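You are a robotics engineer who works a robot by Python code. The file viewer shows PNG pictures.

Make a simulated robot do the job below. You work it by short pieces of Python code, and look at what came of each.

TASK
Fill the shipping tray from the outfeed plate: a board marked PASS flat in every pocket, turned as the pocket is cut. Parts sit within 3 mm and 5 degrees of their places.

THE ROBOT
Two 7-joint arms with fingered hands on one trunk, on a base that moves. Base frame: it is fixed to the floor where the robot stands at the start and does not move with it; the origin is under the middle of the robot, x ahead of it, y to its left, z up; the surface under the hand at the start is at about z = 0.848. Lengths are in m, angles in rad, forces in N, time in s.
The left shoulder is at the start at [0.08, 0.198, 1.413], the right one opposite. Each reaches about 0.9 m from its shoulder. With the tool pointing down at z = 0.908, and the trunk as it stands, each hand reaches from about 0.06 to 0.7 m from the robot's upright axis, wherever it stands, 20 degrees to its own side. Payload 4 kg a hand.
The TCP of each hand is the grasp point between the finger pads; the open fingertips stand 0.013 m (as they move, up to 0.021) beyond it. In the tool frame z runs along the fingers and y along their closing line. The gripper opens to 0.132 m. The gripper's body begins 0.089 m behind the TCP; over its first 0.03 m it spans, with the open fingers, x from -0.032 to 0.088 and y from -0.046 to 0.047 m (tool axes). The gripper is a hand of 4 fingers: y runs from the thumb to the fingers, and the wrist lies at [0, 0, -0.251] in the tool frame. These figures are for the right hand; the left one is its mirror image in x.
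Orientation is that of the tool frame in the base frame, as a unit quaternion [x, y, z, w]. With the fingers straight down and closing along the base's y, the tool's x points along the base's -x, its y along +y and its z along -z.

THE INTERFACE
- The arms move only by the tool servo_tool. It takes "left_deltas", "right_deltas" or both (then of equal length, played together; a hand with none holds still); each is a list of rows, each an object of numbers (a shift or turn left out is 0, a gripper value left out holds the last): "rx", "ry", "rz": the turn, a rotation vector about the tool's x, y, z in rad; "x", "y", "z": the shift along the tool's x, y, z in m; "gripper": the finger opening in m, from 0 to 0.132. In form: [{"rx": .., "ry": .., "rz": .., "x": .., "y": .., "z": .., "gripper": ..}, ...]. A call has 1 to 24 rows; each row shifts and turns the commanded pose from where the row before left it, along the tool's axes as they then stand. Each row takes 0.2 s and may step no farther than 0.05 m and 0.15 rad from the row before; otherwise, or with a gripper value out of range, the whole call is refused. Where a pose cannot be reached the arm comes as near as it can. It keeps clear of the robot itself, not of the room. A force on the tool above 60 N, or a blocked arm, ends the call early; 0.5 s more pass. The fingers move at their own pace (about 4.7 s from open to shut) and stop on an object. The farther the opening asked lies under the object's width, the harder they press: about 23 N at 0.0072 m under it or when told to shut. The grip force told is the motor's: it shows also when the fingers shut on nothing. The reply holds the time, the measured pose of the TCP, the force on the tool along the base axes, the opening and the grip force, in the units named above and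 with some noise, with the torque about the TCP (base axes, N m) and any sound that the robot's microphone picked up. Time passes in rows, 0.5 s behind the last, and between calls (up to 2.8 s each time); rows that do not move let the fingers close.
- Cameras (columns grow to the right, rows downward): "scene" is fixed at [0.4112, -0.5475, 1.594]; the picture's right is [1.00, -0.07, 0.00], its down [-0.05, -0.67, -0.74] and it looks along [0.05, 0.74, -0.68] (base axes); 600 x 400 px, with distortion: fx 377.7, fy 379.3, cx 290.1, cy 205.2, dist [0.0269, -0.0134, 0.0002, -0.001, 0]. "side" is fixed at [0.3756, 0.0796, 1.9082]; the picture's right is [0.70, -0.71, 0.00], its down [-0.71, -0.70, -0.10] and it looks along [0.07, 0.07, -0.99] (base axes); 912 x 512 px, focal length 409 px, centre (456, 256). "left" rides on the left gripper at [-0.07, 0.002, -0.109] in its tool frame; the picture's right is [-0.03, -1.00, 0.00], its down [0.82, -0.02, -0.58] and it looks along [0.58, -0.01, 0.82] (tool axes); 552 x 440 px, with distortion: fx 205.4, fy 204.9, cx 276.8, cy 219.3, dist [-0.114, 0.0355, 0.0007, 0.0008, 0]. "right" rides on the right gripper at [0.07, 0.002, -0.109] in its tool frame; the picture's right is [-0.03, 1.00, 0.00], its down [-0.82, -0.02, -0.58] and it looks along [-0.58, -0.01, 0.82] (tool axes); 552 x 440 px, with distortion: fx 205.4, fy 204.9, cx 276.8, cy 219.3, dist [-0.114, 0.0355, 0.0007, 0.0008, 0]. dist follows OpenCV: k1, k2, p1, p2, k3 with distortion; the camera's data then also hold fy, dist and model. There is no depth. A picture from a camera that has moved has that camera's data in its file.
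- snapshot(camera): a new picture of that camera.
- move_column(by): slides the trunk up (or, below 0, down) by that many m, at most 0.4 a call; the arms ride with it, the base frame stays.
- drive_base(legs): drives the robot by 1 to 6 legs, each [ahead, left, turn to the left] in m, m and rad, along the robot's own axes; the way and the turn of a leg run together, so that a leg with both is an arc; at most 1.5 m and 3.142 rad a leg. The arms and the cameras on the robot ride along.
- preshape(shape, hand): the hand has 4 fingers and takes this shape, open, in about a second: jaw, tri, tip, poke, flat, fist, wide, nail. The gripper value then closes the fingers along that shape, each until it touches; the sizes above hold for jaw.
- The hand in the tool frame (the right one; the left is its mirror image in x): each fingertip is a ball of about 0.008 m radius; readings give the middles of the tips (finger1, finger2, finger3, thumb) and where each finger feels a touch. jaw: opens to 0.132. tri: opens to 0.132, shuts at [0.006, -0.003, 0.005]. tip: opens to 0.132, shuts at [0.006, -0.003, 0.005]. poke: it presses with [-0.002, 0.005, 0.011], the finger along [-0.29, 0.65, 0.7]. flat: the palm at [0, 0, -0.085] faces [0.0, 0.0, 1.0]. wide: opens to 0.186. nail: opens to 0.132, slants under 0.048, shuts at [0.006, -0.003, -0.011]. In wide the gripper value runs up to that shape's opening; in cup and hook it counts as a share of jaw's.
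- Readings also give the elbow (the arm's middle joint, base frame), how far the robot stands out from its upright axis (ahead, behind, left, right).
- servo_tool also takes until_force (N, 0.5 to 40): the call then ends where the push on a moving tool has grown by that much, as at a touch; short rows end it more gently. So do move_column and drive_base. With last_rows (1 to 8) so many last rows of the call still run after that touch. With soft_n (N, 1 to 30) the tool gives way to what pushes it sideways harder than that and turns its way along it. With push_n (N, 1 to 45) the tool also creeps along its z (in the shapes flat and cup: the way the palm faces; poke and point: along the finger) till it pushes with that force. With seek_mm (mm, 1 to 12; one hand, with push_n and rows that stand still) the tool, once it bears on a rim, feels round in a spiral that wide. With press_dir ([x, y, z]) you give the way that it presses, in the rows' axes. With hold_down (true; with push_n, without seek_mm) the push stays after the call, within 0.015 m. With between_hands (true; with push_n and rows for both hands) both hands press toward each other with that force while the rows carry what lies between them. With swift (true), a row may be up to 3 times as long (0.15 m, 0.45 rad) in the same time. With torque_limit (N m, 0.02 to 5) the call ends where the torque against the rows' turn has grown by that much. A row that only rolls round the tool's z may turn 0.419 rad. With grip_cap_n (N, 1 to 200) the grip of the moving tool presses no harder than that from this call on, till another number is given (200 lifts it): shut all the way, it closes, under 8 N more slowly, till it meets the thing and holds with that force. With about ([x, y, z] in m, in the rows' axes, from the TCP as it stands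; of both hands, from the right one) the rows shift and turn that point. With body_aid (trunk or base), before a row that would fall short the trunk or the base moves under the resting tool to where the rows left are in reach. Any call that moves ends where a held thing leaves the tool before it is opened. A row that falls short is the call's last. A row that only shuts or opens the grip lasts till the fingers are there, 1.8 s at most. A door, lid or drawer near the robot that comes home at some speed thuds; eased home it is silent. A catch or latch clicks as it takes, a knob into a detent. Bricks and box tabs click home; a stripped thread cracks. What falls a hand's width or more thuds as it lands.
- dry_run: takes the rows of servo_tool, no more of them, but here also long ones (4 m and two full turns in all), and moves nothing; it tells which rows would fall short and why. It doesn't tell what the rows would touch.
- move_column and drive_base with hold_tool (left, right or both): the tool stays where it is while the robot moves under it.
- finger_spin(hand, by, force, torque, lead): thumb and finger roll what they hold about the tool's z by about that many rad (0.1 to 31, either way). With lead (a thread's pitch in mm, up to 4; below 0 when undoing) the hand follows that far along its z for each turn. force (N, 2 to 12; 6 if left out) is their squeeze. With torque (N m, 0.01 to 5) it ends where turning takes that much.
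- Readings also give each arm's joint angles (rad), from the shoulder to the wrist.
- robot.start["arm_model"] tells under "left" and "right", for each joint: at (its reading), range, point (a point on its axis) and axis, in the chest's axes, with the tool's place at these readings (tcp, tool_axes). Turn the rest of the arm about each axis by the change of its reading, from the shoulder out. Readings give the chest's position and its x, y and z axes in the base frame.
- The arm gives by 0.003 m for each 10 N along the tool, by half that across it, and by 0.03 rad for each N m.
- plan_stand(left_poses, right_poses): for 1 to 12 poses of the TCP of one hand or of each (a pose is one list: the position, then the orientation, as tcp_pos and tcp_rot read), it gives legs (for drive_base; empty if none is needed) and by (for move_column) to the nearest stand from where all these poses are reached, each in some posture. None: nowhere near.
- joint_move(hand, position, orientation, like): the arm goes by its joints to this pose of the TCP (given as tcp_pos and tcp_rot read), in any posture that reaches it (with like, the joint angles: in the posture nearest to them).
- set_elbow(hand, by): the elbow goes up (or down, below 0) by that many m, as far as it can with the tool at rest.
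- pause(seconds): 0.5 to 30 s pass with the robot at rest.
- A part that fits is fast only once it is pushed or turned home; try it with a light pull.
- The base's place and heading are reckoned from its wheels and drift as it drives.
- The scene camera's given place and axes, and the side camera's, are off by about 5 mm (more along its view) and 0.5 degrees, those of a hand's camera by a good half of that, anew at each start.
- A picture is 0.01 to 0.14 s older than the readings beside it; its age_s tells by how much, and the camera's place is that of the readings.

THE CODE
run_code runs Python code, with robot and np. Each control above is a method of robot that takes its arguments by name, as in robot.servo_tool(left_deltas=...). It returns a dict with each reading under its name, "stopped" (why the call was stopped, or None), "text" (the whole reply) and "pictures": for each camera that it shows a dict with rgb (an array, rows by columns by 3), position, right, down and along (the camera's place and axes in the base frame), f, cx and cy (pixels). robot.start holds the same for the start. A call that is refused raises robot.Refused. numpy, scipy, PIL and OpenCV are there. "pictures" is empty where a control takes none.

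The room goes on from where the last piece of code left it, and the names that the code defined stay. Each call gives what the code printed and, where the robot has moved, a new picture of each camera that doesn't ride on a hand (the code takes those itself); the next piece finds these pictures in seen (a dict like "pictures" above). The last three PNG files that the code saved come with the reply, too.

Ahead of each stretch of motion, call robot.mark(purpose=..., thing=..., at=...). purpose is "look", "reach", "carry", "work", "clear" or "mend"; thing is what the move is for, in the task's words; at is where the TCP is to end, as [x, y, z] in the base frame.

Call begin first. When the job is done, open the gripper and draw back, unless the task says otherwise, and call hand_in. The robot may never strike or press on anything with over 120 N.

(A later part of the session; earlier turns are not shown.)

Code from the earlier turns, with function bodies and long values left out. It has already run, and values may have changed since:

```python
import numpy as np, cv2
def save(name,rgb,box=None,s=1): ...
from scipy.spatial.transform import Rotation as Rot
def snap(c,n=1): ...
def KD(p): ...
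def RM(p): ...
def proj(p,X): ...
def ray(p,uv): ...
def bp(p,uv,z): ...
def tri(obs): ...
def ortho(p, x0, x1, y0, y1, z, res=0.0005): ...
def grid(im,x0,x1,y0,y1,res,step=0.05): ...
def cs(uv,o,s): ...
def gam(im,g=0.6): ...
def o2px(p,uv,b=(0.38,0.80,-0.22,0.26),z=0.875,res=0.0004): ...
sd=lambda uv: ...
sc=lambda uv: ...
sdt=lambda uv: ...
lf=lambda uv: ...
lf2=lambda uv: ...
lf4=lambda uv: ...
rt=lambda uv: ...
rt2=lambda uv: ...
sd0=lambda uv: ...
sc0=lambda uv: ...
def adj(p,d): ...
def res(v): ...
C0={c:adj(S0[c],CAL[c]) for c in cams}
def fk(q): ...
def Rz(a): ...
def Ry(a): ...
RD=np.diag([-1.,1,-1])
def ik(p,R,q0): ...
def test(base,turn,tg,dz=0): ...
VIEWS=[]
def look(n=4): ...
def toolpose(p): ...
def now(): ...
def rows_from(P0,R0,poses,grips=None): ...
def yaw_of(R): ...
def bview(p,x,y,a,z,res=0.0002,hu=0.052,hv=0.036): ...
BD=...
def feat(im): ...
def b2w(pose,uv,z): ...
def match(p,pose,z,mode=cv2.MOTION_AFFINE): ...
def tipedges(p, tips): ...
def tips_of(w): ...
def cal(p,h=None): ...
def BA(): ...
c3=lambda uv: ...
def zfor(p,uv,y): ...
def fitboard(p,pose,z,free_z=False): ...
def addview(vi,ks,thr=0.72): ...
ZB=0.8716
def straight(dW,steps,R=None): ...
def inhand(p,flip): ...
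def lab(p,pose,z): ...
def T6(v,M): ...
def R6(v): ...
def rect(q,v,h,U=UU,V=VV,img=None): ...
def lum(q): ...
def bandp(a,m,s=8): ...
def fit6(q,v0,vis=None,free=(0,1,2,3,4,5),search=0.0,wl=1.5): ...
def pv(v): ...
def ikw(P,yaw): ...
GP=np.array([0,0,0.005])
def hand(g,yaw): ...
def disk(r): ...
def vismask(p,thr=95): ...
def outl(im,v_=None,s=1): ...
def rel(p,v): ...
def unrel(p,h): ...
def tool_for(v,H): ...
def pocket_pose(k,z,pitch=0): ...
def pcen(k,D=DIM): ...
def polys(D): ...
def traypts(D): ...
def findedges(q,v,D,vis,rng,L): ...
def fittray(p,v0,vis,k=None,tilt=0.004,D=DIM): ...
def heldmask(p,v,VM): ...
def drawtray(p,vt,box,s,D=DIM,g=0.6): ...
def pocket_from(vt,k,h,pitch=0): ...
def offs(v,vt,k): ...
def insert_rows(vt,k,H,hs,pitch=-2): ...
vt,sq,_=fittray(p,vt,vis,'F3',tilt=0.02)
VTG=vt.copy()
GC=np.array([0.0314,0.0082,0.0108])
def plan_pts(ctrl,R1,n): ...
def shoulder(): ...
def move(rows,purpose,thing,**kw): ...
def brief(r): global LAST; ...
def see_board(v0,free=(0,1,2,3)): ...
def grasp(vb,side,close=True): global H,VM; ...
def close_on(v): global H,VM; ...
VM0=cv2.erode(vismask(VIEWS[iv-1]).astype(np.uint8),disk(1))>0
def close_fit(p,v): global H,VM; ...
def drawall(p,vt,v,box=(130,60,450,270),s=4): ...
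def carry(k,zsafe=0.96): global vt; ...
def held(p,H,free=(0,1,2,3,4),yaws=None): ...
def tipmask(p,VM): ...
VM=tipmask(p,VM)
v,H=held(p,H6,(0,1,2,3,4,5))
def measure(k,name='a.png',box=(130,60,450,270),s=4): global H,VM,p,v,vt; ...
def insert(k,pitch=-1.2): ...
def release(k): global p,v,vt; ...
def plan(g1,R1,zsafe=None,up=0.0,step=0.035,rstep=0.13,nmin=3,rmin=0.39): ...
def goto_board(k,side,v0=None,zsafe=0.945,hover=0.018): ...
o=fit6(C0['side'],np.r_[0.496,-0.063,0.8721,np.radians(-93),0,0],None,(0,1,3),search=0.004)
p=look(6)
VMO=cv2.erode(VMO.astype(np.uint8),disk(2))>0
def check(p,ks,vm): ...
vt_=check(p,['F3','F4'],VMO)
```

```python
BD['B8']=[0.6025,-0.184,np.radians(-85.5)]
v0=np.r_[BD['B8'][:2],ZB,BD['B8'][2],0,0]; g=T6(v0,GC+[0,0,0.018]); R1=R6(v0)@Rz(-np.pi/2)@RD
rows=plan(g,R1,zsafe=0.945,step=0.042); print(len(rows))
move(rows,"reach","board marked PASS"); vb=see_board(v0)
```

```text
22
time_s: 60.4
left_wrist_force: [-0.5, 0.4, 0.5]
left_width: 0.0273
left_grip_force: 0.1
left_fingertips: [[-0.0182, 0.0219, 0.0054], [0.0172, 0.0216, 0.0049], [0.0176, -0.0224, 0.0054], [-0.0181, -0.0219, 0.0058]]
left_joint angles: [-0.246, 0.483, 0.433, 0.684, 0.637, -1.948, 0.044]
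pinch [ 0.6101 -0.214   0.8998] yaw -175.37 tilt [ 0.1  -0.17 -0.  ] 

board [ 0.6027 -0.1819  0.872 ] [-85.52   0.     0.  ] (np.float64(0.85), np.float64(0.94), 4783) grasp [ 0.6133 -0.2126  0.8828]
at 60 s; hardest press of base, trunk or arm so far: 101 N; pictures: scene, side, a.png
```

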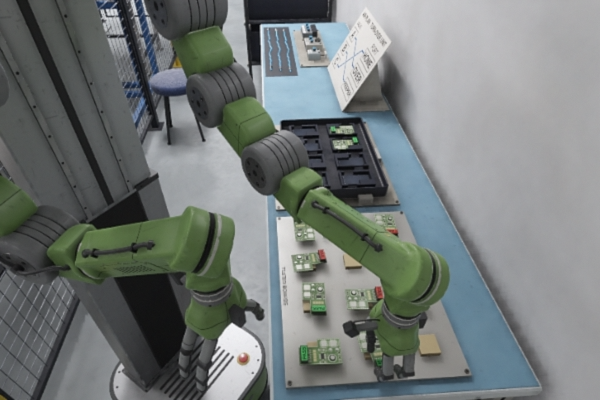

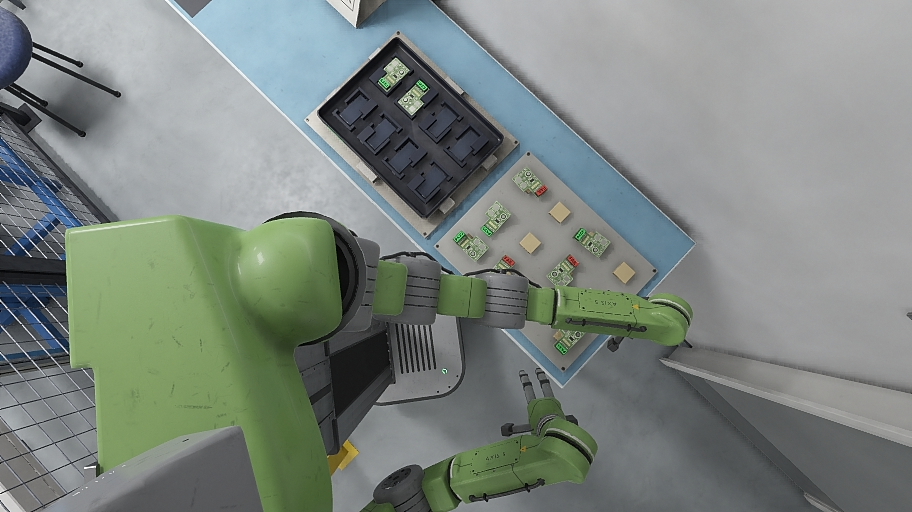

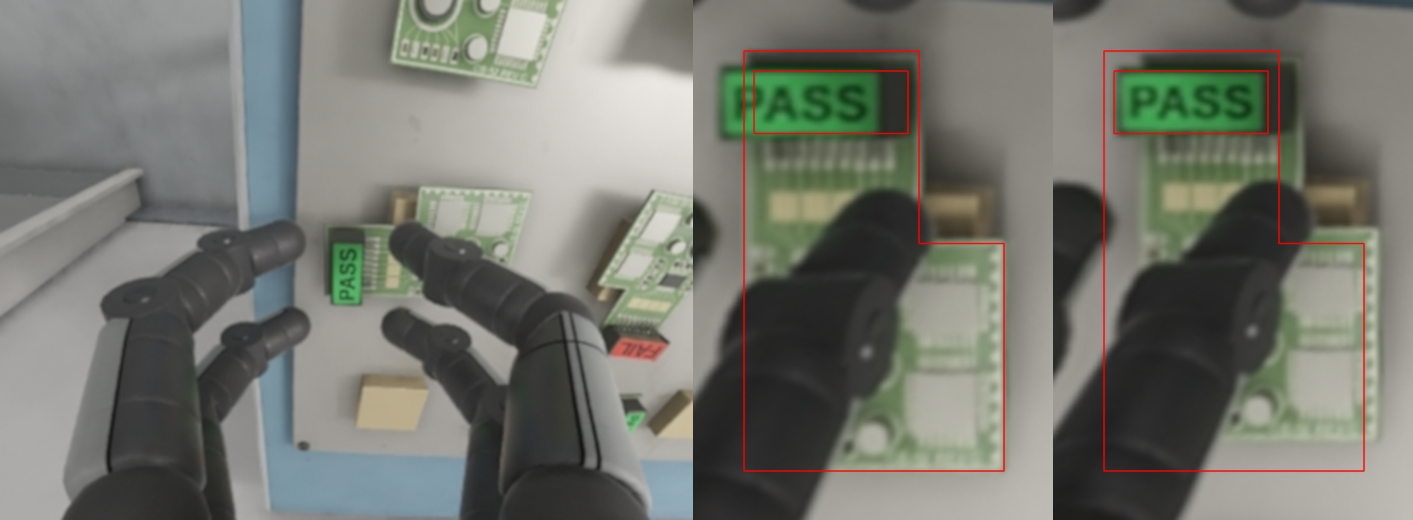

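```python
def grasp(vb,side,cap=7):
    global VM,H,p,v
    P0,R0=now(); R1=R6(vb)@Rz(side*np.pi/2)@RD; gc=np.array([0.0313,0.0086+side*0.0005,0.0108])
    if np.linalg.norm(Rot.from_matrix(R0.T@R1).as_rotvec())<np.radians(0.9): R1=R0
    h0=(R6(vb).T@(P0+R0@GP-vb[:3]))[2]-gc[2]
    poses=[(T6(vb,gc+[0,0,h])-R1@GP,R1) for h in [h0-0.004,(h0-0.001)/2,0.003,0.001,-0.0005,-0.0017,-0.0028]]
    move(rows_from(P0,R0,poses),"reach","board marked PASS",until_force=1.5)
    p=look(3); v,sq=fit6(cal(p),vb,VMO,(0,1,2,3),search=0.0015); P,R=toolpose(p); d=R6(v).T@(P+R@GP-v[:3]); print('down',pv(v),sq,'pinch in board',d)
    save('b.png',gam(p['rgb'],0.7),(130,120,430,290),4)
    if abs(d[0]-gc[0])>0.003 or abs(d[1]-gc[1])>0.0025 or d[2]>0.0125: raise RuntimeError('check before closing')
    row={'gripper':0.0}
    if abs(d[1]-gc[1])>0.0006: row['x']=float((R.T@R6(v)@[0,gc[1]-d[1],0])[0])
    move([row,{'gripper':0.0},{},{}],"reach","board marked PASS",grip_cap_n=cap)
    p=look(); v=close_fit(p,v); save('b.png',gam(p['rgb'],0.7),(130,120,430,290),4)
    return v
v=grasp(vb,-1)
```

```text
time_s: 62.2
left_wrist_force: [-0.5, 0.5, 0.1]
left_width: 0.0273
left_grip_force: 0.1
left_fingertips: [[-0.0182, 0.0219, 0.0054], [0.0172, 0.0216, 0.0049], [0.0176, -0.0224, 0.0054], [-0.0181, -0.0219, 0.0058]]
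left_joint angles: [-0.239, 0.518, 0.375, 0.654, 0.6, -1.874, 0.0]
stopped in row 7 (left hand): the force on the tool changed by as much as was asked; the commanded pose now lies on the row's line, as far along as the tool got
pinch [ 0.6149 -0.2135  0.8833] yaw -175.29 tilt [ 0.19 -0.11 -0.  ] 

down [ 0.6033 -0.1827  0.8718] [-85.41   0.     0.  ] (np.float64(0.8), np.float64(0.95), 4271) pinch in board [0.0315 0.0092 0.0114]
time_s: 63.5
left_wrist_force: [-0.2, -0.6, 0.6]
left_mean force: [-0.03, 0.0, 0.16]
left_width: 0.0055
left_grip_force: 5.0
left_fingertips: [[-0.0185, 0.0089, 0.0042], [0.0177, 0.0138, 0.0051], [0.0175, -0.0127, 0.0055], [-0.0184, -0.0057, 0.0041]]
left_touch: [[-0.0138, 0.0042, 0.0044], [0.0181, 0.0082, 0.0044], [0.0169, -0.0058, 0.0047], [-0.015, -0.0011, 0.0043]]
left_joint angles: [-0.241, 0.515, 0.379, 0.656, 0.6, -1.874, 0.002]
pinch [ 0.6135 -0.2123  0.8825] yaw -175.37 tilt [ 0.08 -0.14 -0.  ] 

closed [ 0.6009 -0.1842  0.8725] [-83.6   0.    0. ] (np.float64(0.25), np.float64(0.19), 4057) pinch in board [0.0294 0.0094 0.01  ]
at 63 s; hardest press of base, trunk or arm so far: 101 N; pictures: scene, side, b.png
```

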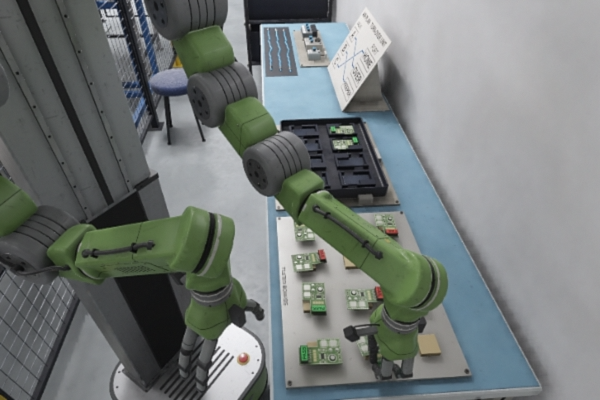

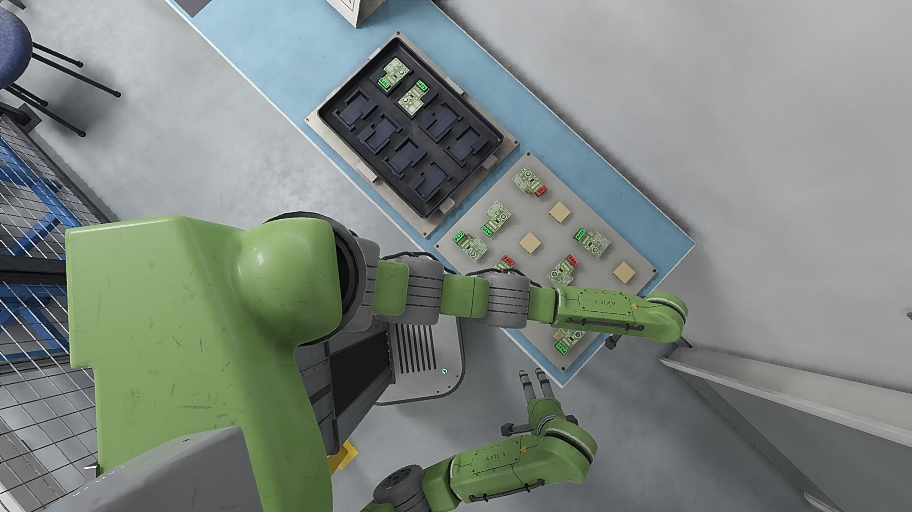

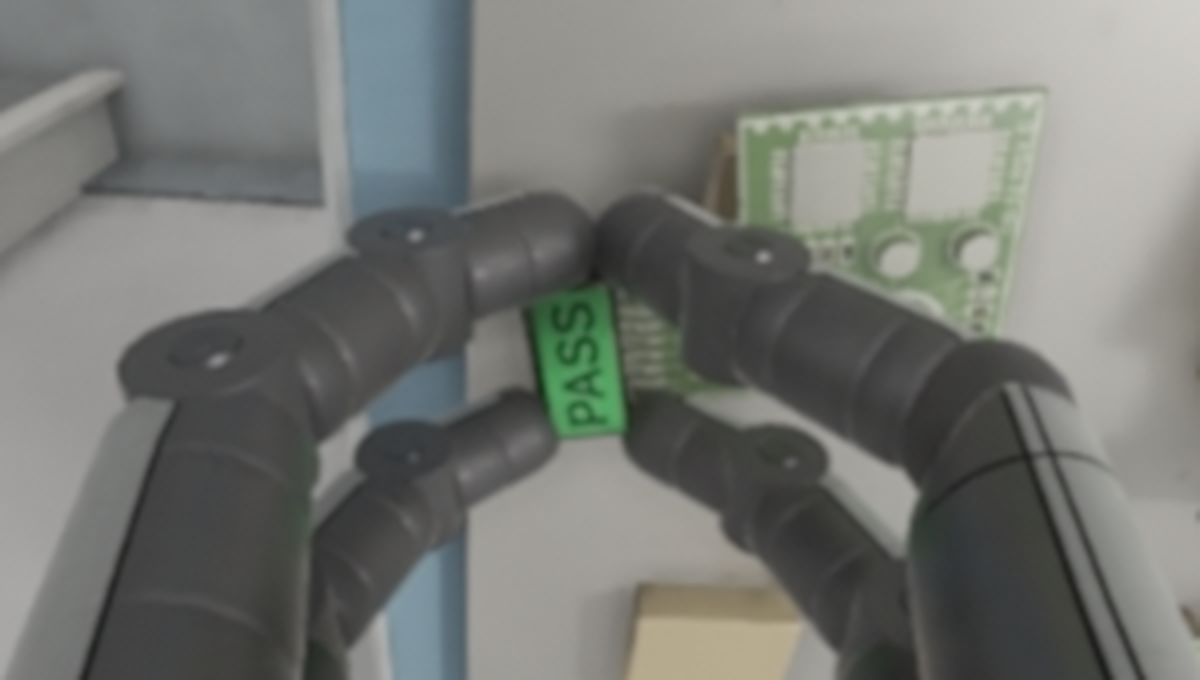

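```python
VM=tipmask(p,VM); v0=vb.copy(); v,H=held(p,rel(p,v0),(0,1,2,3),yaws=[4,7,10])
move(straight([0,0,0.012],[3,5,4]),"carry","board marked PASS")
p=look(); VM=tipmask(p,VM); v,H=held(p,H,(0,1,2,3,4,5)); save('b.png',gam(p['rgb'],0.7),(130,120,430,290),4)
```

```text
held [ 0.6021 -0.1857  0.8725] [-78.08   0.     0.  ] (np.float64(0.76), np.float64(0.91), 4091) pinch in board [0.0284 0.0057 0.01  ]
time_s: 64.4
left_wrist_force: [0.5, -0.3, -1.0]
left_width: 0.0057
left_grip_force: 5.0
left_fingertips: [[-0.0182, 0.0089, 0.0048], [0.0177, 0.0138, 0.0051], [0.0175, -0.0127, 0.0055], [-0.0193, -0.0063, 0.0042]]
left_touch: [[-0.0141, 0.0068, 0.0041], [0.0171, 0.0072, 0.0054], [0.0173, -0.0057, 0.0049], [-0.0162, 0.0002, 0.0039]]
left_joint angles: [-0.243, 0.489, 0.421, 0.674, 0.625, -1.925, 0.026]
pinch [ 0.6127 -0.2132  0.8948] yaw -175.35 tilt [ 0.2  -0.07 -0.  ] 

held [ 0.6001 -0.1879  0.8845] [-75.09   0.56  -1.69] (np.float64(0.78), np.float64(0.91), 4258) pinch in board [0.0276 0.0054 0.0108]
at 64 s; hardest press of base, trunk or arm so far: 101 N; pictures: scene, side, b.png
```

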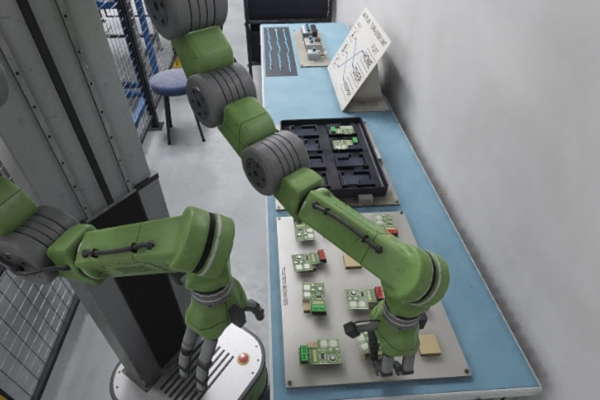

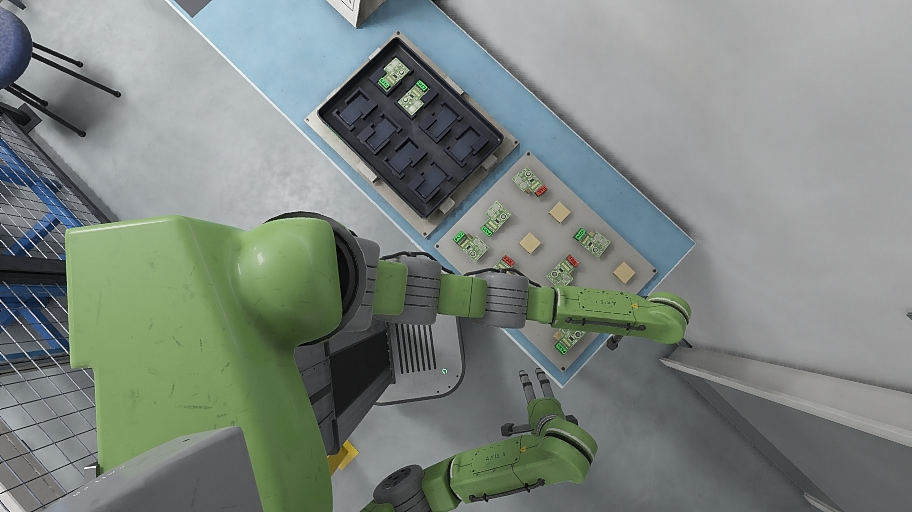

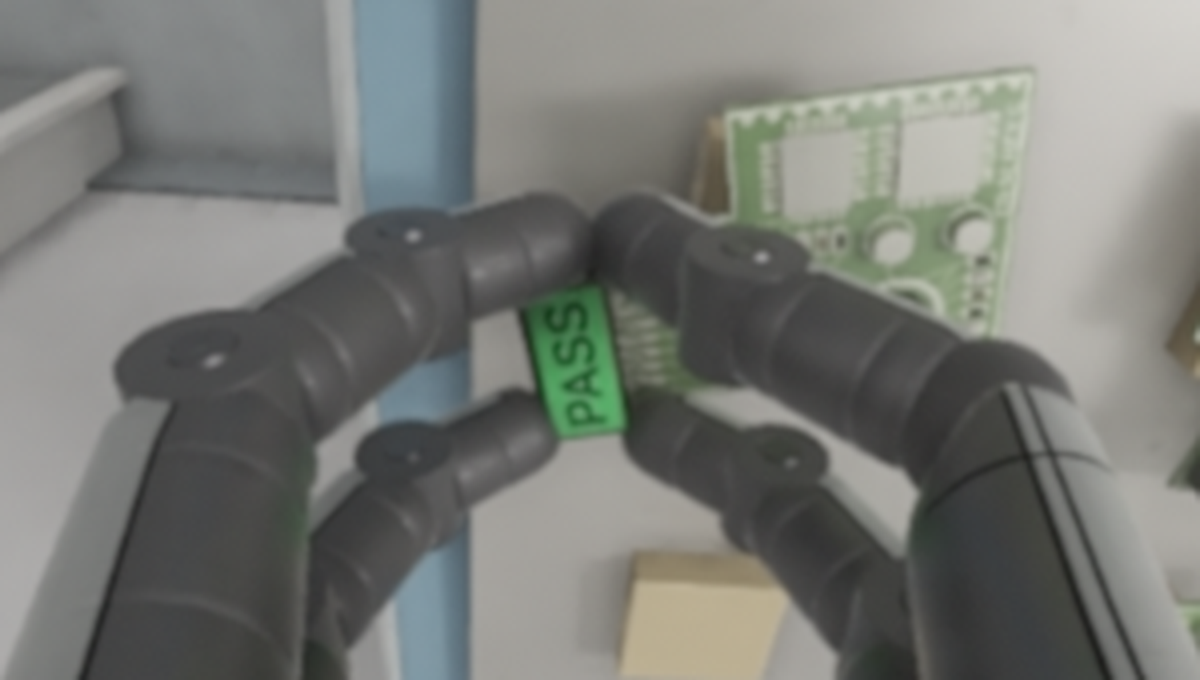

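```python
p=look(8); v,H=held(p,H,(0,1,2,3,4,5)); save('b.png',gam(p['rgb'],0.7),(130,120,430,290),4)
```

```text
held [ 0.6001 -0.1879  0.8845] [-75.08   0.56  -1.7 ] (np.float64(0.78), np.float64(0.91), 4290) pinch in board [0.0276 0.0053 0.0108]
at 64 s; hardest press of base, trunk or arm so far: 101 N; pictures: b.png
```

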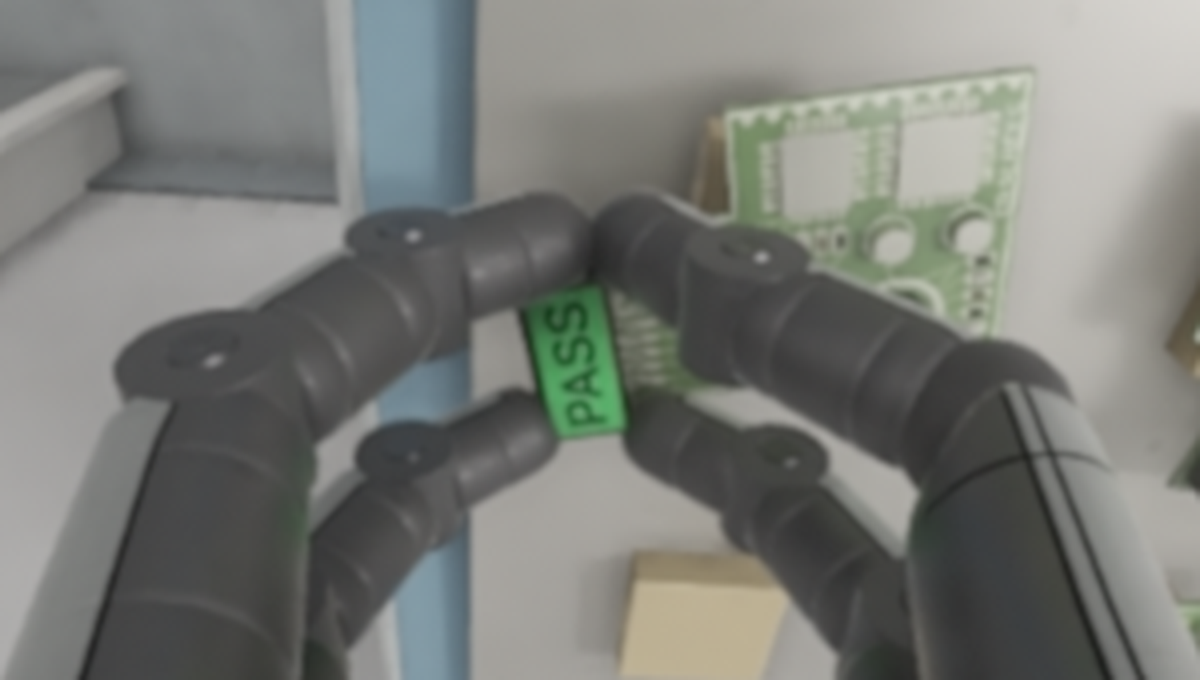

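```python
def carry(k,zsafe=0.955,up=0.012):
    global vt
    vt=VTG.copy(); g,R1=tool_for(pocket_from(vt,k,0.009,np.radians(-1.2)),H)
    rows=plan(g,R1,zsafe=zsafe,up=up,step=0.038); print(len(rows),'rows')
    move(rows,"carry","board marked PASS"); return measure(k)
carry('F1',up=0)
```

```text
19 rows
time_s: 69.4
left_wrist_force: [-0.4, 0.4, -0.7]
left_width: 0.0048
left_grip_force: 5.2
left_fingertips: [[-0.0182, 0.0089, 0.0048], [0.0177, 0.0138, 0.0051], [0.0175, -0.0127, 0.0055], [-0.0193, -0.005, 0.004]]
left_touch: [[-0.0141, 0.0061, 0.0037], [0.0168, 0.0083, 0.0051], [0.017, -0.0064, 0.0045], -]
left_joint angles: [0.967, -0.073, 0.834, 1.019, 0.745, -2.166, 0.269]
pinch [0.6969 0.3506 0.9108] yaw -99.75 tilt [1.36 1.58 0.02] 

held [0.6703 0.3446 0.8984] [ 1.48 -2.38  1.24] (np.float64(0.7), np.float64(0.94), 4337) pinch in board [0.0272 0.0056 0.0111]
tray [0.5984 0.482  0.8863] [ 0.6   0.3  -0.35] (559, 0.27)
F1 board off pocket mm [ 3.  -0.2 11.6] deg [ 0.87 -2.68  1.59]
at 69 s; hardest press of base, trunk or arm so far: 101 N; pictures: scene, side, a.png
```

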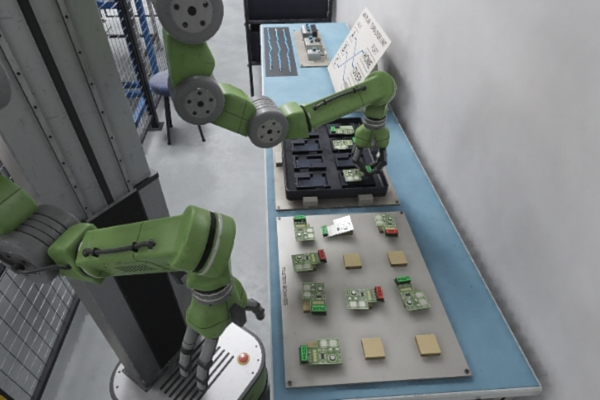

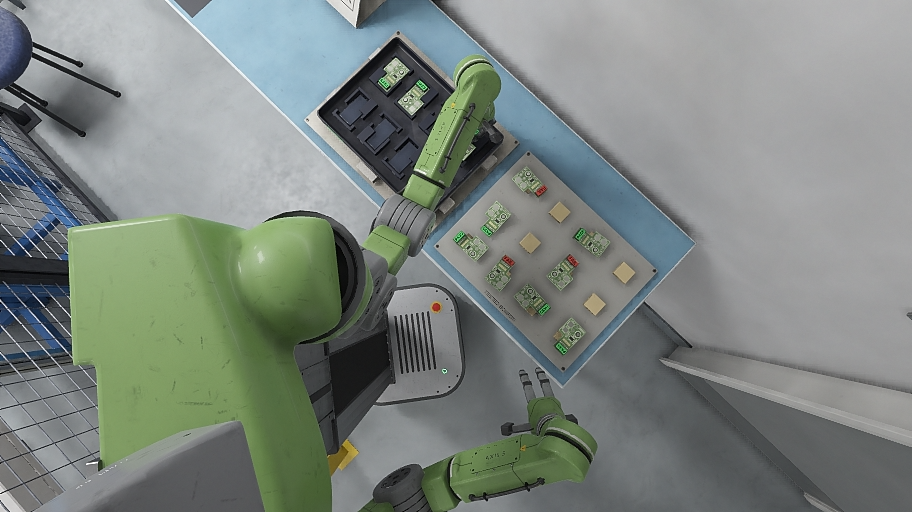

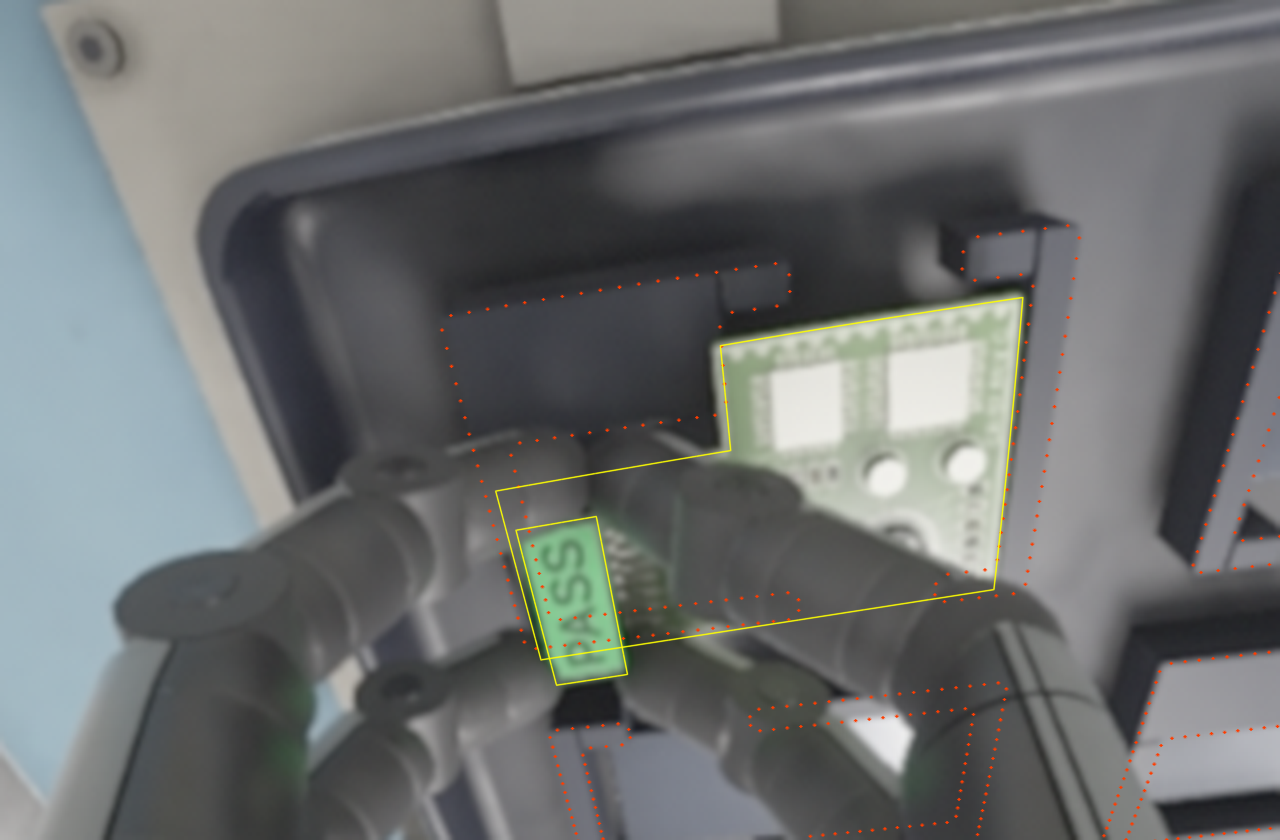

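```python
def align(k,pitch=-1.2,h=0.0062):
    g,R1=tool_for(pocket_from(vt,k,h,np.radians(pitch)),H)
    move(plan(g,R1,step=0.006,rstep=0.05,nmin=2),"carry","board marked PASS"); return measure(k)
def worst(d,e): return max(abs(d[0])+abs(e[0])*0.026,abs(d[1])+abs(e[0])*0.042)
def place(k):
    d,e=offs(v,vt,k); pitch=float(np.clip(np.degrees(e[1]),-2,-0.5))
    if worst(d,e)>0.002 or abs(e[2])>np.radians(1.2) or d[2]>0.011: d,e=align(k,pitch)
    if worst(d,e)>0.0025: raise RuntimeError('still off')
    d,e=insert(k,pitch)
    if worst(d,e)>0.0014 or d[2]>0.0008: raise RuntimeError('check before release')
    return release(k)
def release(k):
    global p,vt,v
    move([{'gripper':0.026},{'z':-0.002}],"clear","board marked PASS")
    p=look(6); vm=tipmask(p,VMO); v=pocket_from(vt,k,-0.004)
    vt,sq,_=fittray(p,vt,heldmask(p,v,vm),k,tilt=0.02)
    v,sq=fit6(cal(p),pocket_from(vt,k,-0.004),vm); print(sq); d=offs(v,vt,k)
    save('b.png',drawall(p,vt,v,(150,100,430,270),4.6)); return d
place('F1')
```

```text
F1 board off pocket mm [ 3.  -0.2 11.6] deg [ 0.87 -2.68  1.59]
time_s: 70.3
left_wrist_force: [0.0, -0.3, 0.1]
left_width: 0.0048
left_grip_force: 5.0
left_fingertips: [[-0.0182, 0.0089, 0.0048], [0.0177, 0.0138, 0.0051], [0.0175, -0.0127, 0.0055], [-0.0193, -0.005, 0.004]]
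left_touch: [[-0.0143, 0.006, 0.0041], [0.0167, 0.0081, 0.0045], [0.0175, -0.0059, 0.0056], -]
left_joint angles: [0.983, -0.063, 0.822, 1.004, 0.766, -2.161, 0.237]
pinch [0.6959 0.3511 0.9047] yaw -100.69 tilt [1.46 0.03 0.  ] 

held [0.6692 0.3451 0.8926] [ 0.54 -2.26 -0.4 ] (np.float64(0.65), np.float64(0.94), 4343) pinch in board [0.0272 0.0056 0.0111]
tray [0.5983 0.4821 0.8857] [ 0.56  0.24 -0.29] (542, 0.28)
F1 board off pocket mm [2.1 0.2 6.5] deg [-0.03 -2.49 -0.11]
F1 board off pocket mm [2.1 0.2 6.5] deg [-0.03 -2.49 -0.11]
time_s: 72.2
left_wrist_force: [-1.2, 0.0, 0.1]
left_width: 0.0049
left_grip_force: 5.3
left_fingertips: [[-0.0182, 0.0089, 0.0048], [0.0177, 0.0138, 0.0051], [0.0175, -0.0127, 0.0055], [-0.0193, -0.005, 0.004]]
left_touch: [[-0.0148, 0.0056, 0.0041], [0.0165, 0.0079, 0.0051], [0.0181, -0.0075, 0.0069], -]
left_joint angles: [0.981, -0.058, 0.806, 0.995, 0.752, -2.147, 0.23]
stopped in row 7 (left hand): the force on the tool changed by as much as was asked; the commanded pose now lies on the row's line, as far along as the tool got
pinch [0.6934 0.3493 0.8972] yaw -100.70 tilt [ 0.86 -0.1  -0.  ] 

held [0.6666 0.3432 0.8851] [ 0.87 -2.2  -0.24] (np.float64(0.64), np.float64(0.94), 4422) pinch in board [0.0274 0.0056 0.0111]
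tray [0.5984 0.4809 0.885 ] [ 0.52  0.22 -0.36] (515, 0.48)
F1 board off pocket mm [-0.5 -0.3 -0.6] deg [ 0.33 -2.43  0.12]
time_s: 73.9
left_wrist_force: [0.5, -0.5, -0.3]
left_width: 0.0275
left_grip_force: 0.0
left_fingertips: [[-0.0189, 0.0215, 0.0046], [0.0175, 0.0212, 0.0048], [0.0177, -0.0256, 0.0052], [-0.019, -0.0213, 0.0046]]
left_joint angles: [0.983, -0.061, 0.813, 0.997, 0.757, -2.154, 0.234]
pinch [0.6935 0.352  0.8986] yaw -100.67 tilt [ 0.86 -0.08 -0.  ] 

(np.float64(0.65), np.float64(0.95), 5772)
F1 board off pocket mm [-0.   0.1 -4.1] deg [ 1.39  0.32 -0.4 ]
at 74 s; hardest press of base, trunk or arm so far: 101 N; pictures: scene, side, a.png, b.png
```

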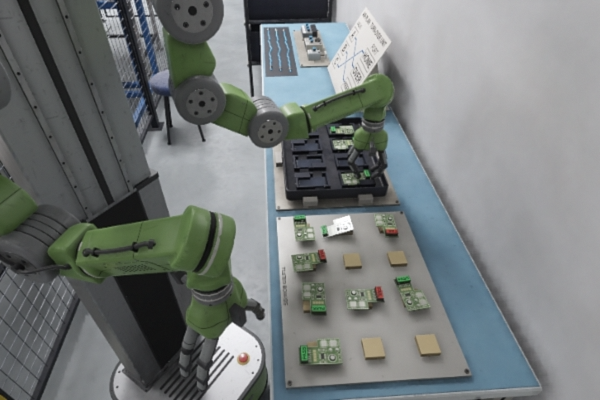

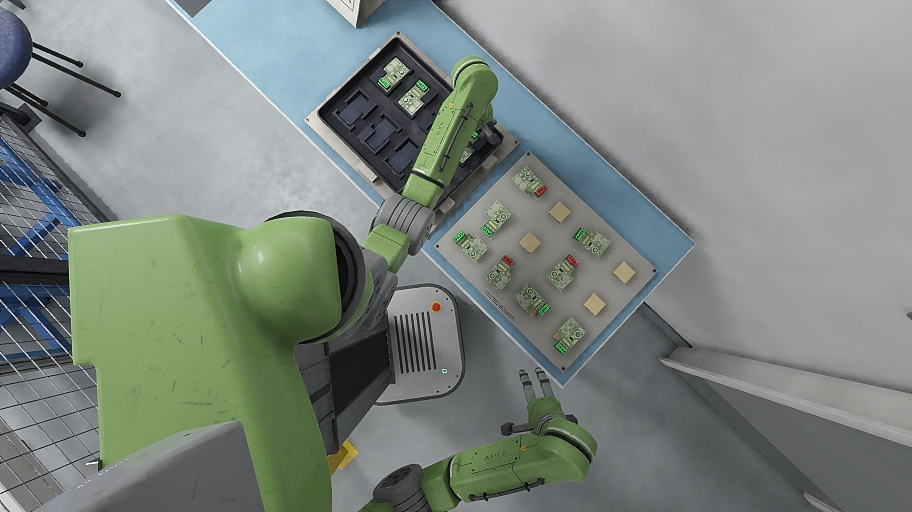

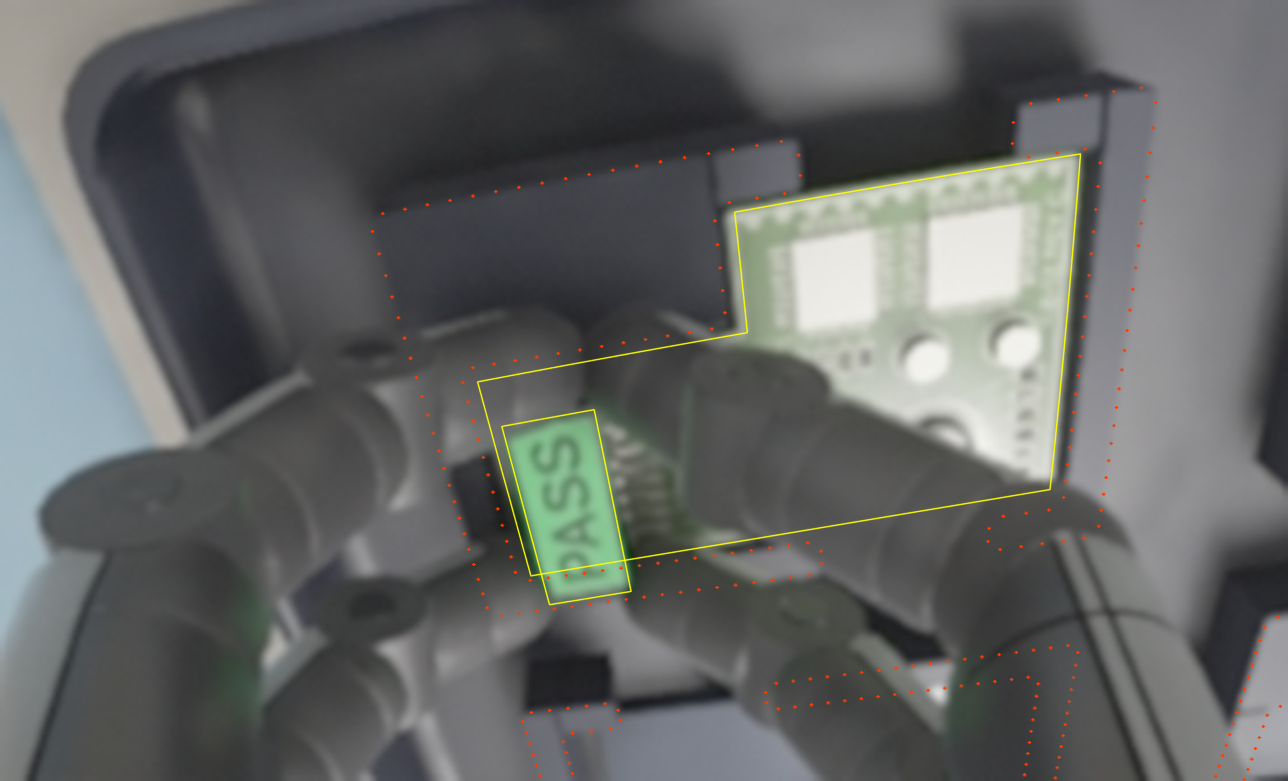

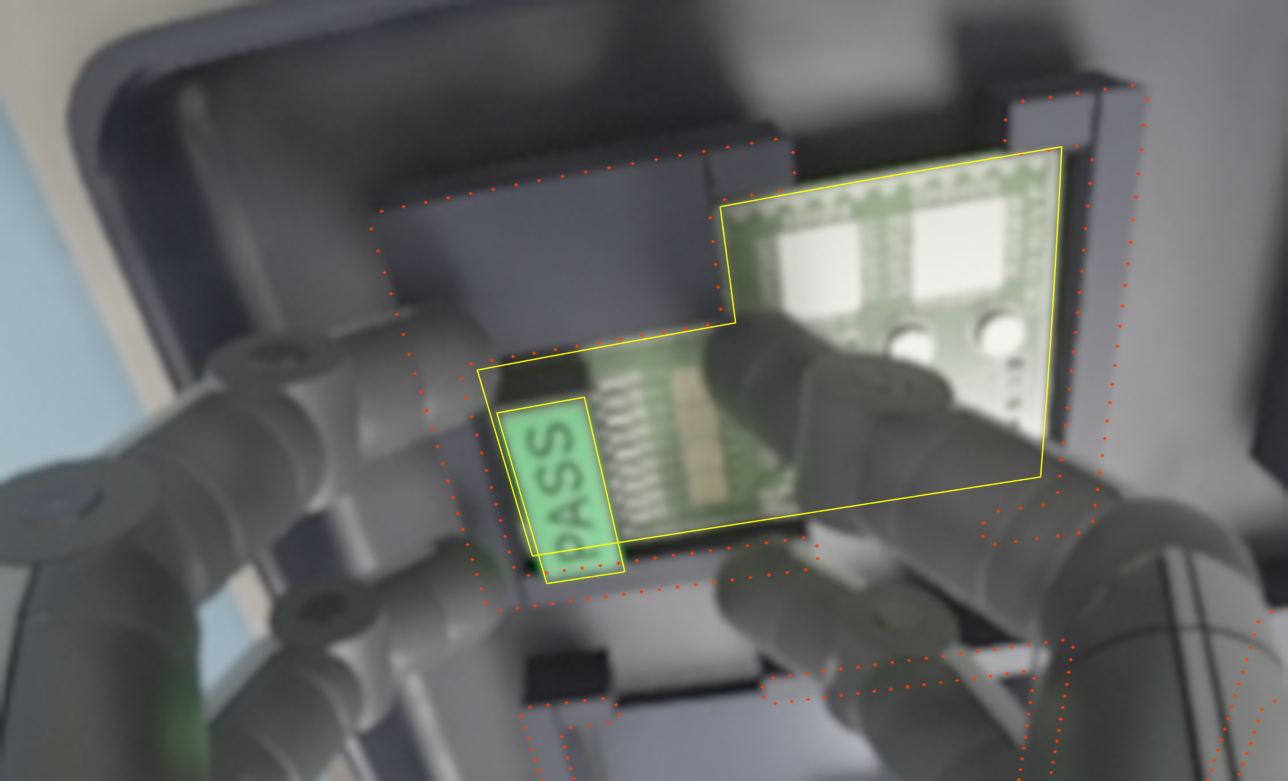

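```python
def grasp(vb,side,cap=8):
    global VM,H,p,v
    P0,R0=now(); R1=R6(vb)@Rz(side*np.pi/2)@RD; gc=np.array([0.0313,0.0086,0.0108])
    if np.linalg.norm(Rot.from_matrix(R0.T@R1).as_rotvec())<np.radians(0.9): R1=R0
    h0=(R6(vb).T@(P0+R0@GP-vb[:3]))[2]-gc[2]
    poses=[(T6(vb,gc+[0,0,h])-R1@GP,R1) for h in [h0-0.004,(h0-0.001)/2,0.003,0.001,-0.0005,-0.0017,-0.0028]]
    move(rows_from(P0,R0,poses),"reach","board marked PASS",until_force=1.5)
    p=look(3); v,sq=fit6(cal(p),vb,VMO,(0,1,2,3),search=0.0015); P,R=toolpose(p); d=R6(v).T@(P+R@GP-v[:3]); print('down',pv(v),sq,'pinch in board',d)
    save('b.png',gam(p['rgb'],0.7),(130,120,430,290),4)
    if abs(d[0]-gc[0])>0.003 or abs(d[1]-gc[1])>0.0025 or d[2]>0.0125: raise RuntimeError('check before closing')
    dx=float((R.T@R6(v)@[0,gc[1]-d[1],0])[0]); rows=[{'gripper':0.0},{},{}]
    if dx>0.0004 or dx<-0.001: rows=[{'x':dx if dx>0 else dx+0.0005,'gripper':0.0}]+rows
    move(rows,"reach","board marked PASS",grip_cap_n=cap)
    p=look(); VM=tipmask(p,vismask(p)|VM0); v,H=held(p,rel(p,v),(0,1,2,3)); save('b.png',gam(p['rgb'],0.7),(130,120,430,290),4)
    return v
o=fit6(C0['side'],np.r_[0.717,-0.064,0.8721,np.radians(95),0,0],None,(0,1,3),search=0.004); print(pv(o[0]),o[1])
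BD['B5']=[o[0][0]+0.0005,o[0][1]+0.0055,o[0][3]]
vb=goto_board('B5',1)
```

```text
[ 0.7164 -0.0631  0.8721] [96.14  0.    0.  ] (np.float64(0.71), np.float64(0.61), 11517)
14 rows
time_s: 77.7
left_wrist_force: [0.7, -0.2, 1.0]
left_width: 0.0274
left_grip_force: 0.1
left_fingertips: [[-0.0179, 0.0217, 0.0051], [0.0187, 0.0227, 0.0041], [0.0179, -0.0229, 0.0049], [-0.0196, -0.0224, 0.0051]]
left_joint angles: [0.15, 0.19, 0.679, 0.799, 0.691, -2.051, -0.274]
pinch [ 0.7043 -0.0282  0.9   ] yaw -173.92 tilt [ 0.08 -0.18 -0.  ] 

board [ 0.7159 -0.0569  0.8719] [96.56  0.    0.  ] (np.float64(0.85), np.float64(0.96), 2972) grasp [ 0.7042 -0.0267  0.8827]
at 78 s; hardest press of base, trunk or arm so far: 101 N; pictures: scene, side, a.png
```

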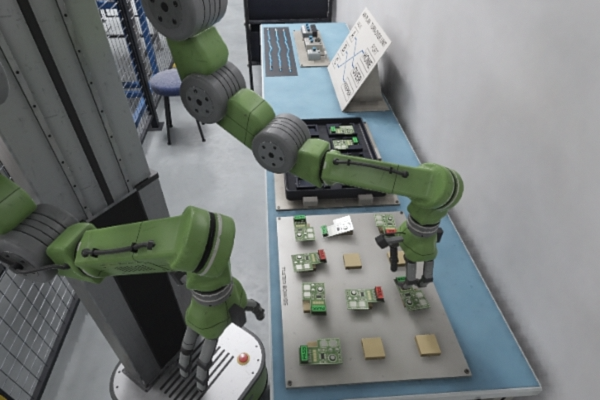

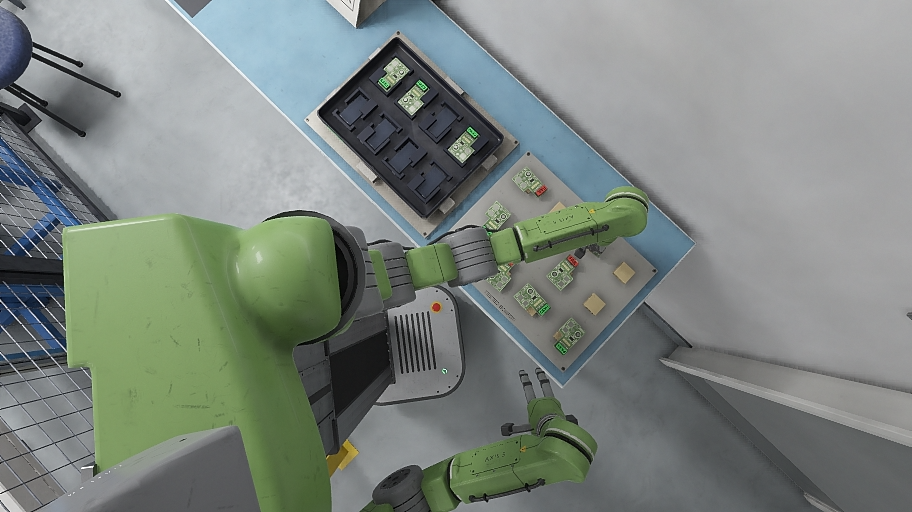

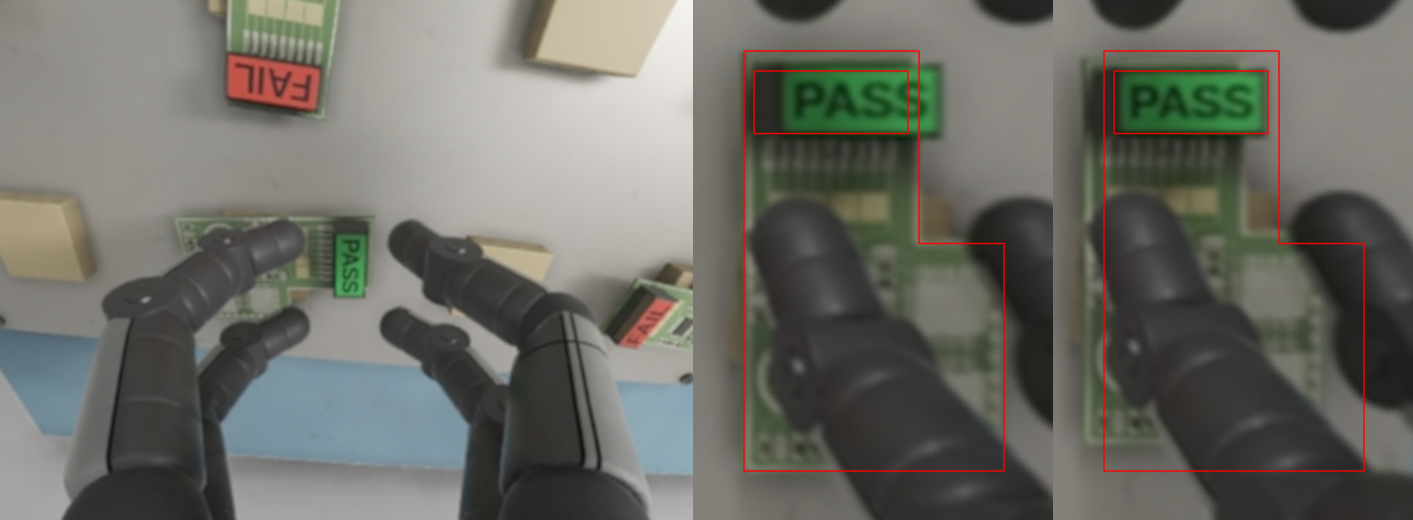

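```python
v=grasp(vb,1)
```

```text
time_s: 79.6
left_wrist_force: [-0.6, -1.2, 1.4]
left_width: 0.0275
left_grip_force: 0.2
left_fingertips: [[-0.0179, 0.0217, 0.0051], [0.0187, 0.0227, 0.0041], [0.0179, -0.0229, 0.0049], [-0.0196, -0.0224, 0.0051]]
left_touch: [[-0.0148, 0.0209, 0.0142], -, -, -]
left_joint angles: [0.152, 0.199, 0.639, 0.791, 0.66, -1.991, -0.307]
stopped in row 7 (left hand): the force on the tool changed by as much as was asked; the commanded pose now lies on the row's line, as far along as the tool got
pinch [ 0.7055 -0.026   0.8839] yaw -173.92 tilt [ 0.1  -0.12 -0.  ] 

down [ 0.7184 -0.0559  0.8731] [96.41  0.    0.  ] (np.float64(0.81), np.float64(0.95), 2345) pinch in board [0.0311 0.0095 0.0108]
time_s: 81.5
left_wrist_force: [0.9, 0.6, 0.1]
left_mean force: [0.12, 0.11, 0.06]
left_width: 0.0082
left_grip_force: 8.6
left_fingertips: [[-0.0183, 0.0066, 0.0027], [0.018, 0.0133, 0.0038], [0.0183, -0.0109, 0.0055], [-0.0188, -0.0063, 0.0033]]
left_touch: [[-0.0155, 0.0019, 0.0027], [0.015, 0.0093, 0.0049], [0.0171, -0.0059, 0.0052], [-0.0149, -0.005, 0.0048]]
left_joint angles: [0.152, 0.206, 0.634, 0.787, 0.658, -1.988, -0.309]
pinch [ 0.7057 -0.0261  0.8832] yaw -173.87 tilt [-0.01 -0.13  0.  ] 

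held [ 0.7127 -0.0569  0.8744] [84.36  0.    0.  ] (np.float64(0.76), np.float64(0.91), 2909) pinch in board [0.0299 0.0099 0.0089]
at 82 s; hardest press of base, trunk or arm so far: 101 N; pictures: scene, side, b.png
```

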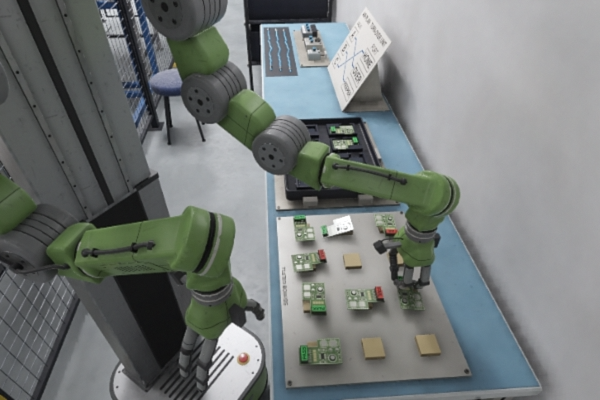

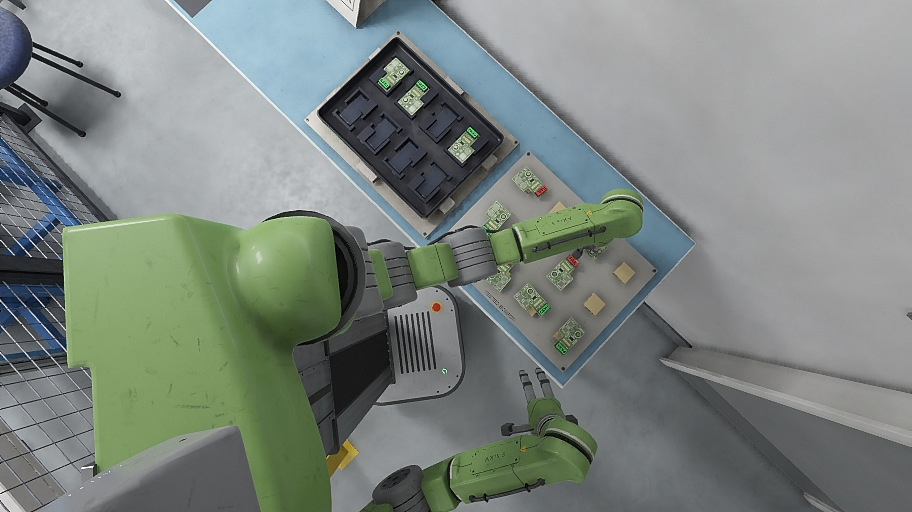

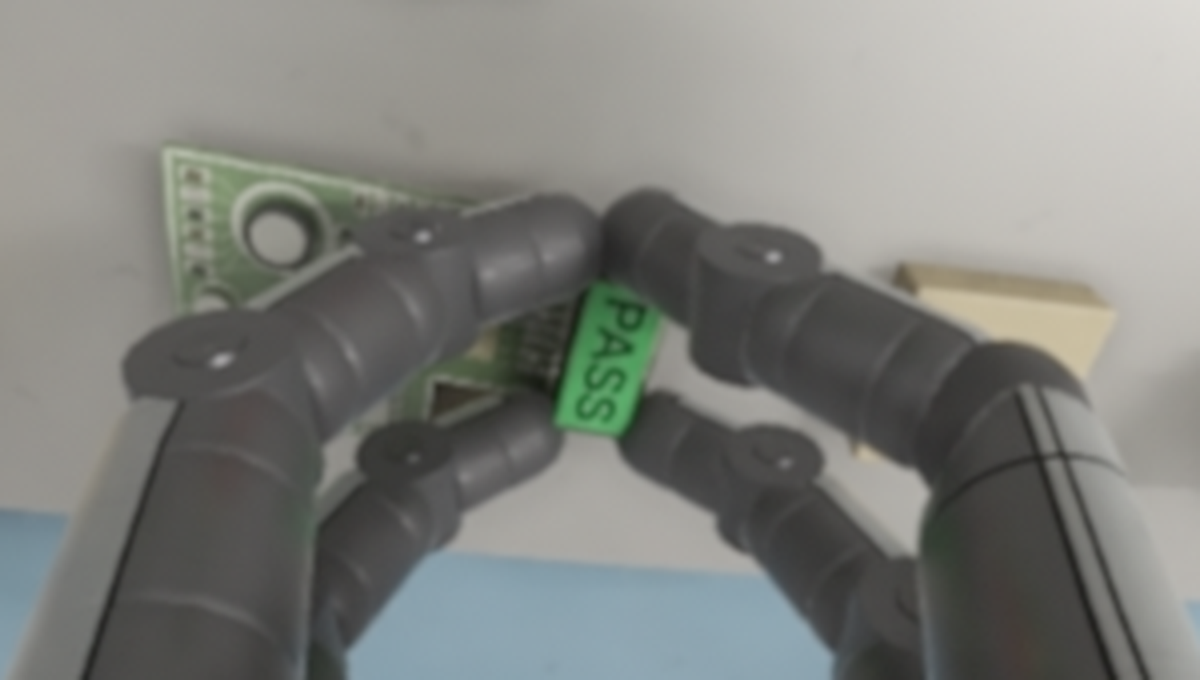

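```python
p=look(); v,H=held(p,H,(0,1,2,3,4,5))
carry('F2')
```

```text
held [ 0.7127 -0.057   0.8736] [83.83  1.26  2.21] (np.float64(0.78), np.float64(0.95), 2912) pinch in board [0.0297 0.0106 0.0099]
18 rows
time_s: 86.1
left_wrist_force: [0.3, 0.3, -1.3]
left_width: 0.0082
left_grip_force: 8.2
left_fingertips: [[-0.0183, 0.0066, 0.0027], [0.018, 0.0133, 0.0038], [0.0183, -0.0109, 0.0055], [-0.0188, -0.0063, 0.0033]]
left_touch: [[-0.0162, 0.0013, 0.0026], [0.0151, 0.0087, 0.0059], [0.0169, -0.0049, 0.0044], [-0.015, -0.005, 0.0039]]
left_joint angles: [1.161, -0.173, 1.007, 0.876, 0.696, -2.15, 0.452]
pinch [0.6361 0.426  0.9066] yaw -77.26 tilt [-2.22  2.33 -0.05] 

held [0.6655 0.4364 0.8957] [-180.47   -1.24    0.8 ] (np.float64(0.68), np.float64(0.91), 2931) pinch in board [0.0295 0.0107 0.0101]
tray [0.5975 0.482  0.8863] [ 0.5   0.14 -0.53] (656, 0.28)
F2 board off pocket mm [-1.   0.4  9.1] deg [-0.96 -1.12  0.27]
at 86 s; hardest press of base, trunk or arm so far: 101 N; pictures: scene, side, a.png
```

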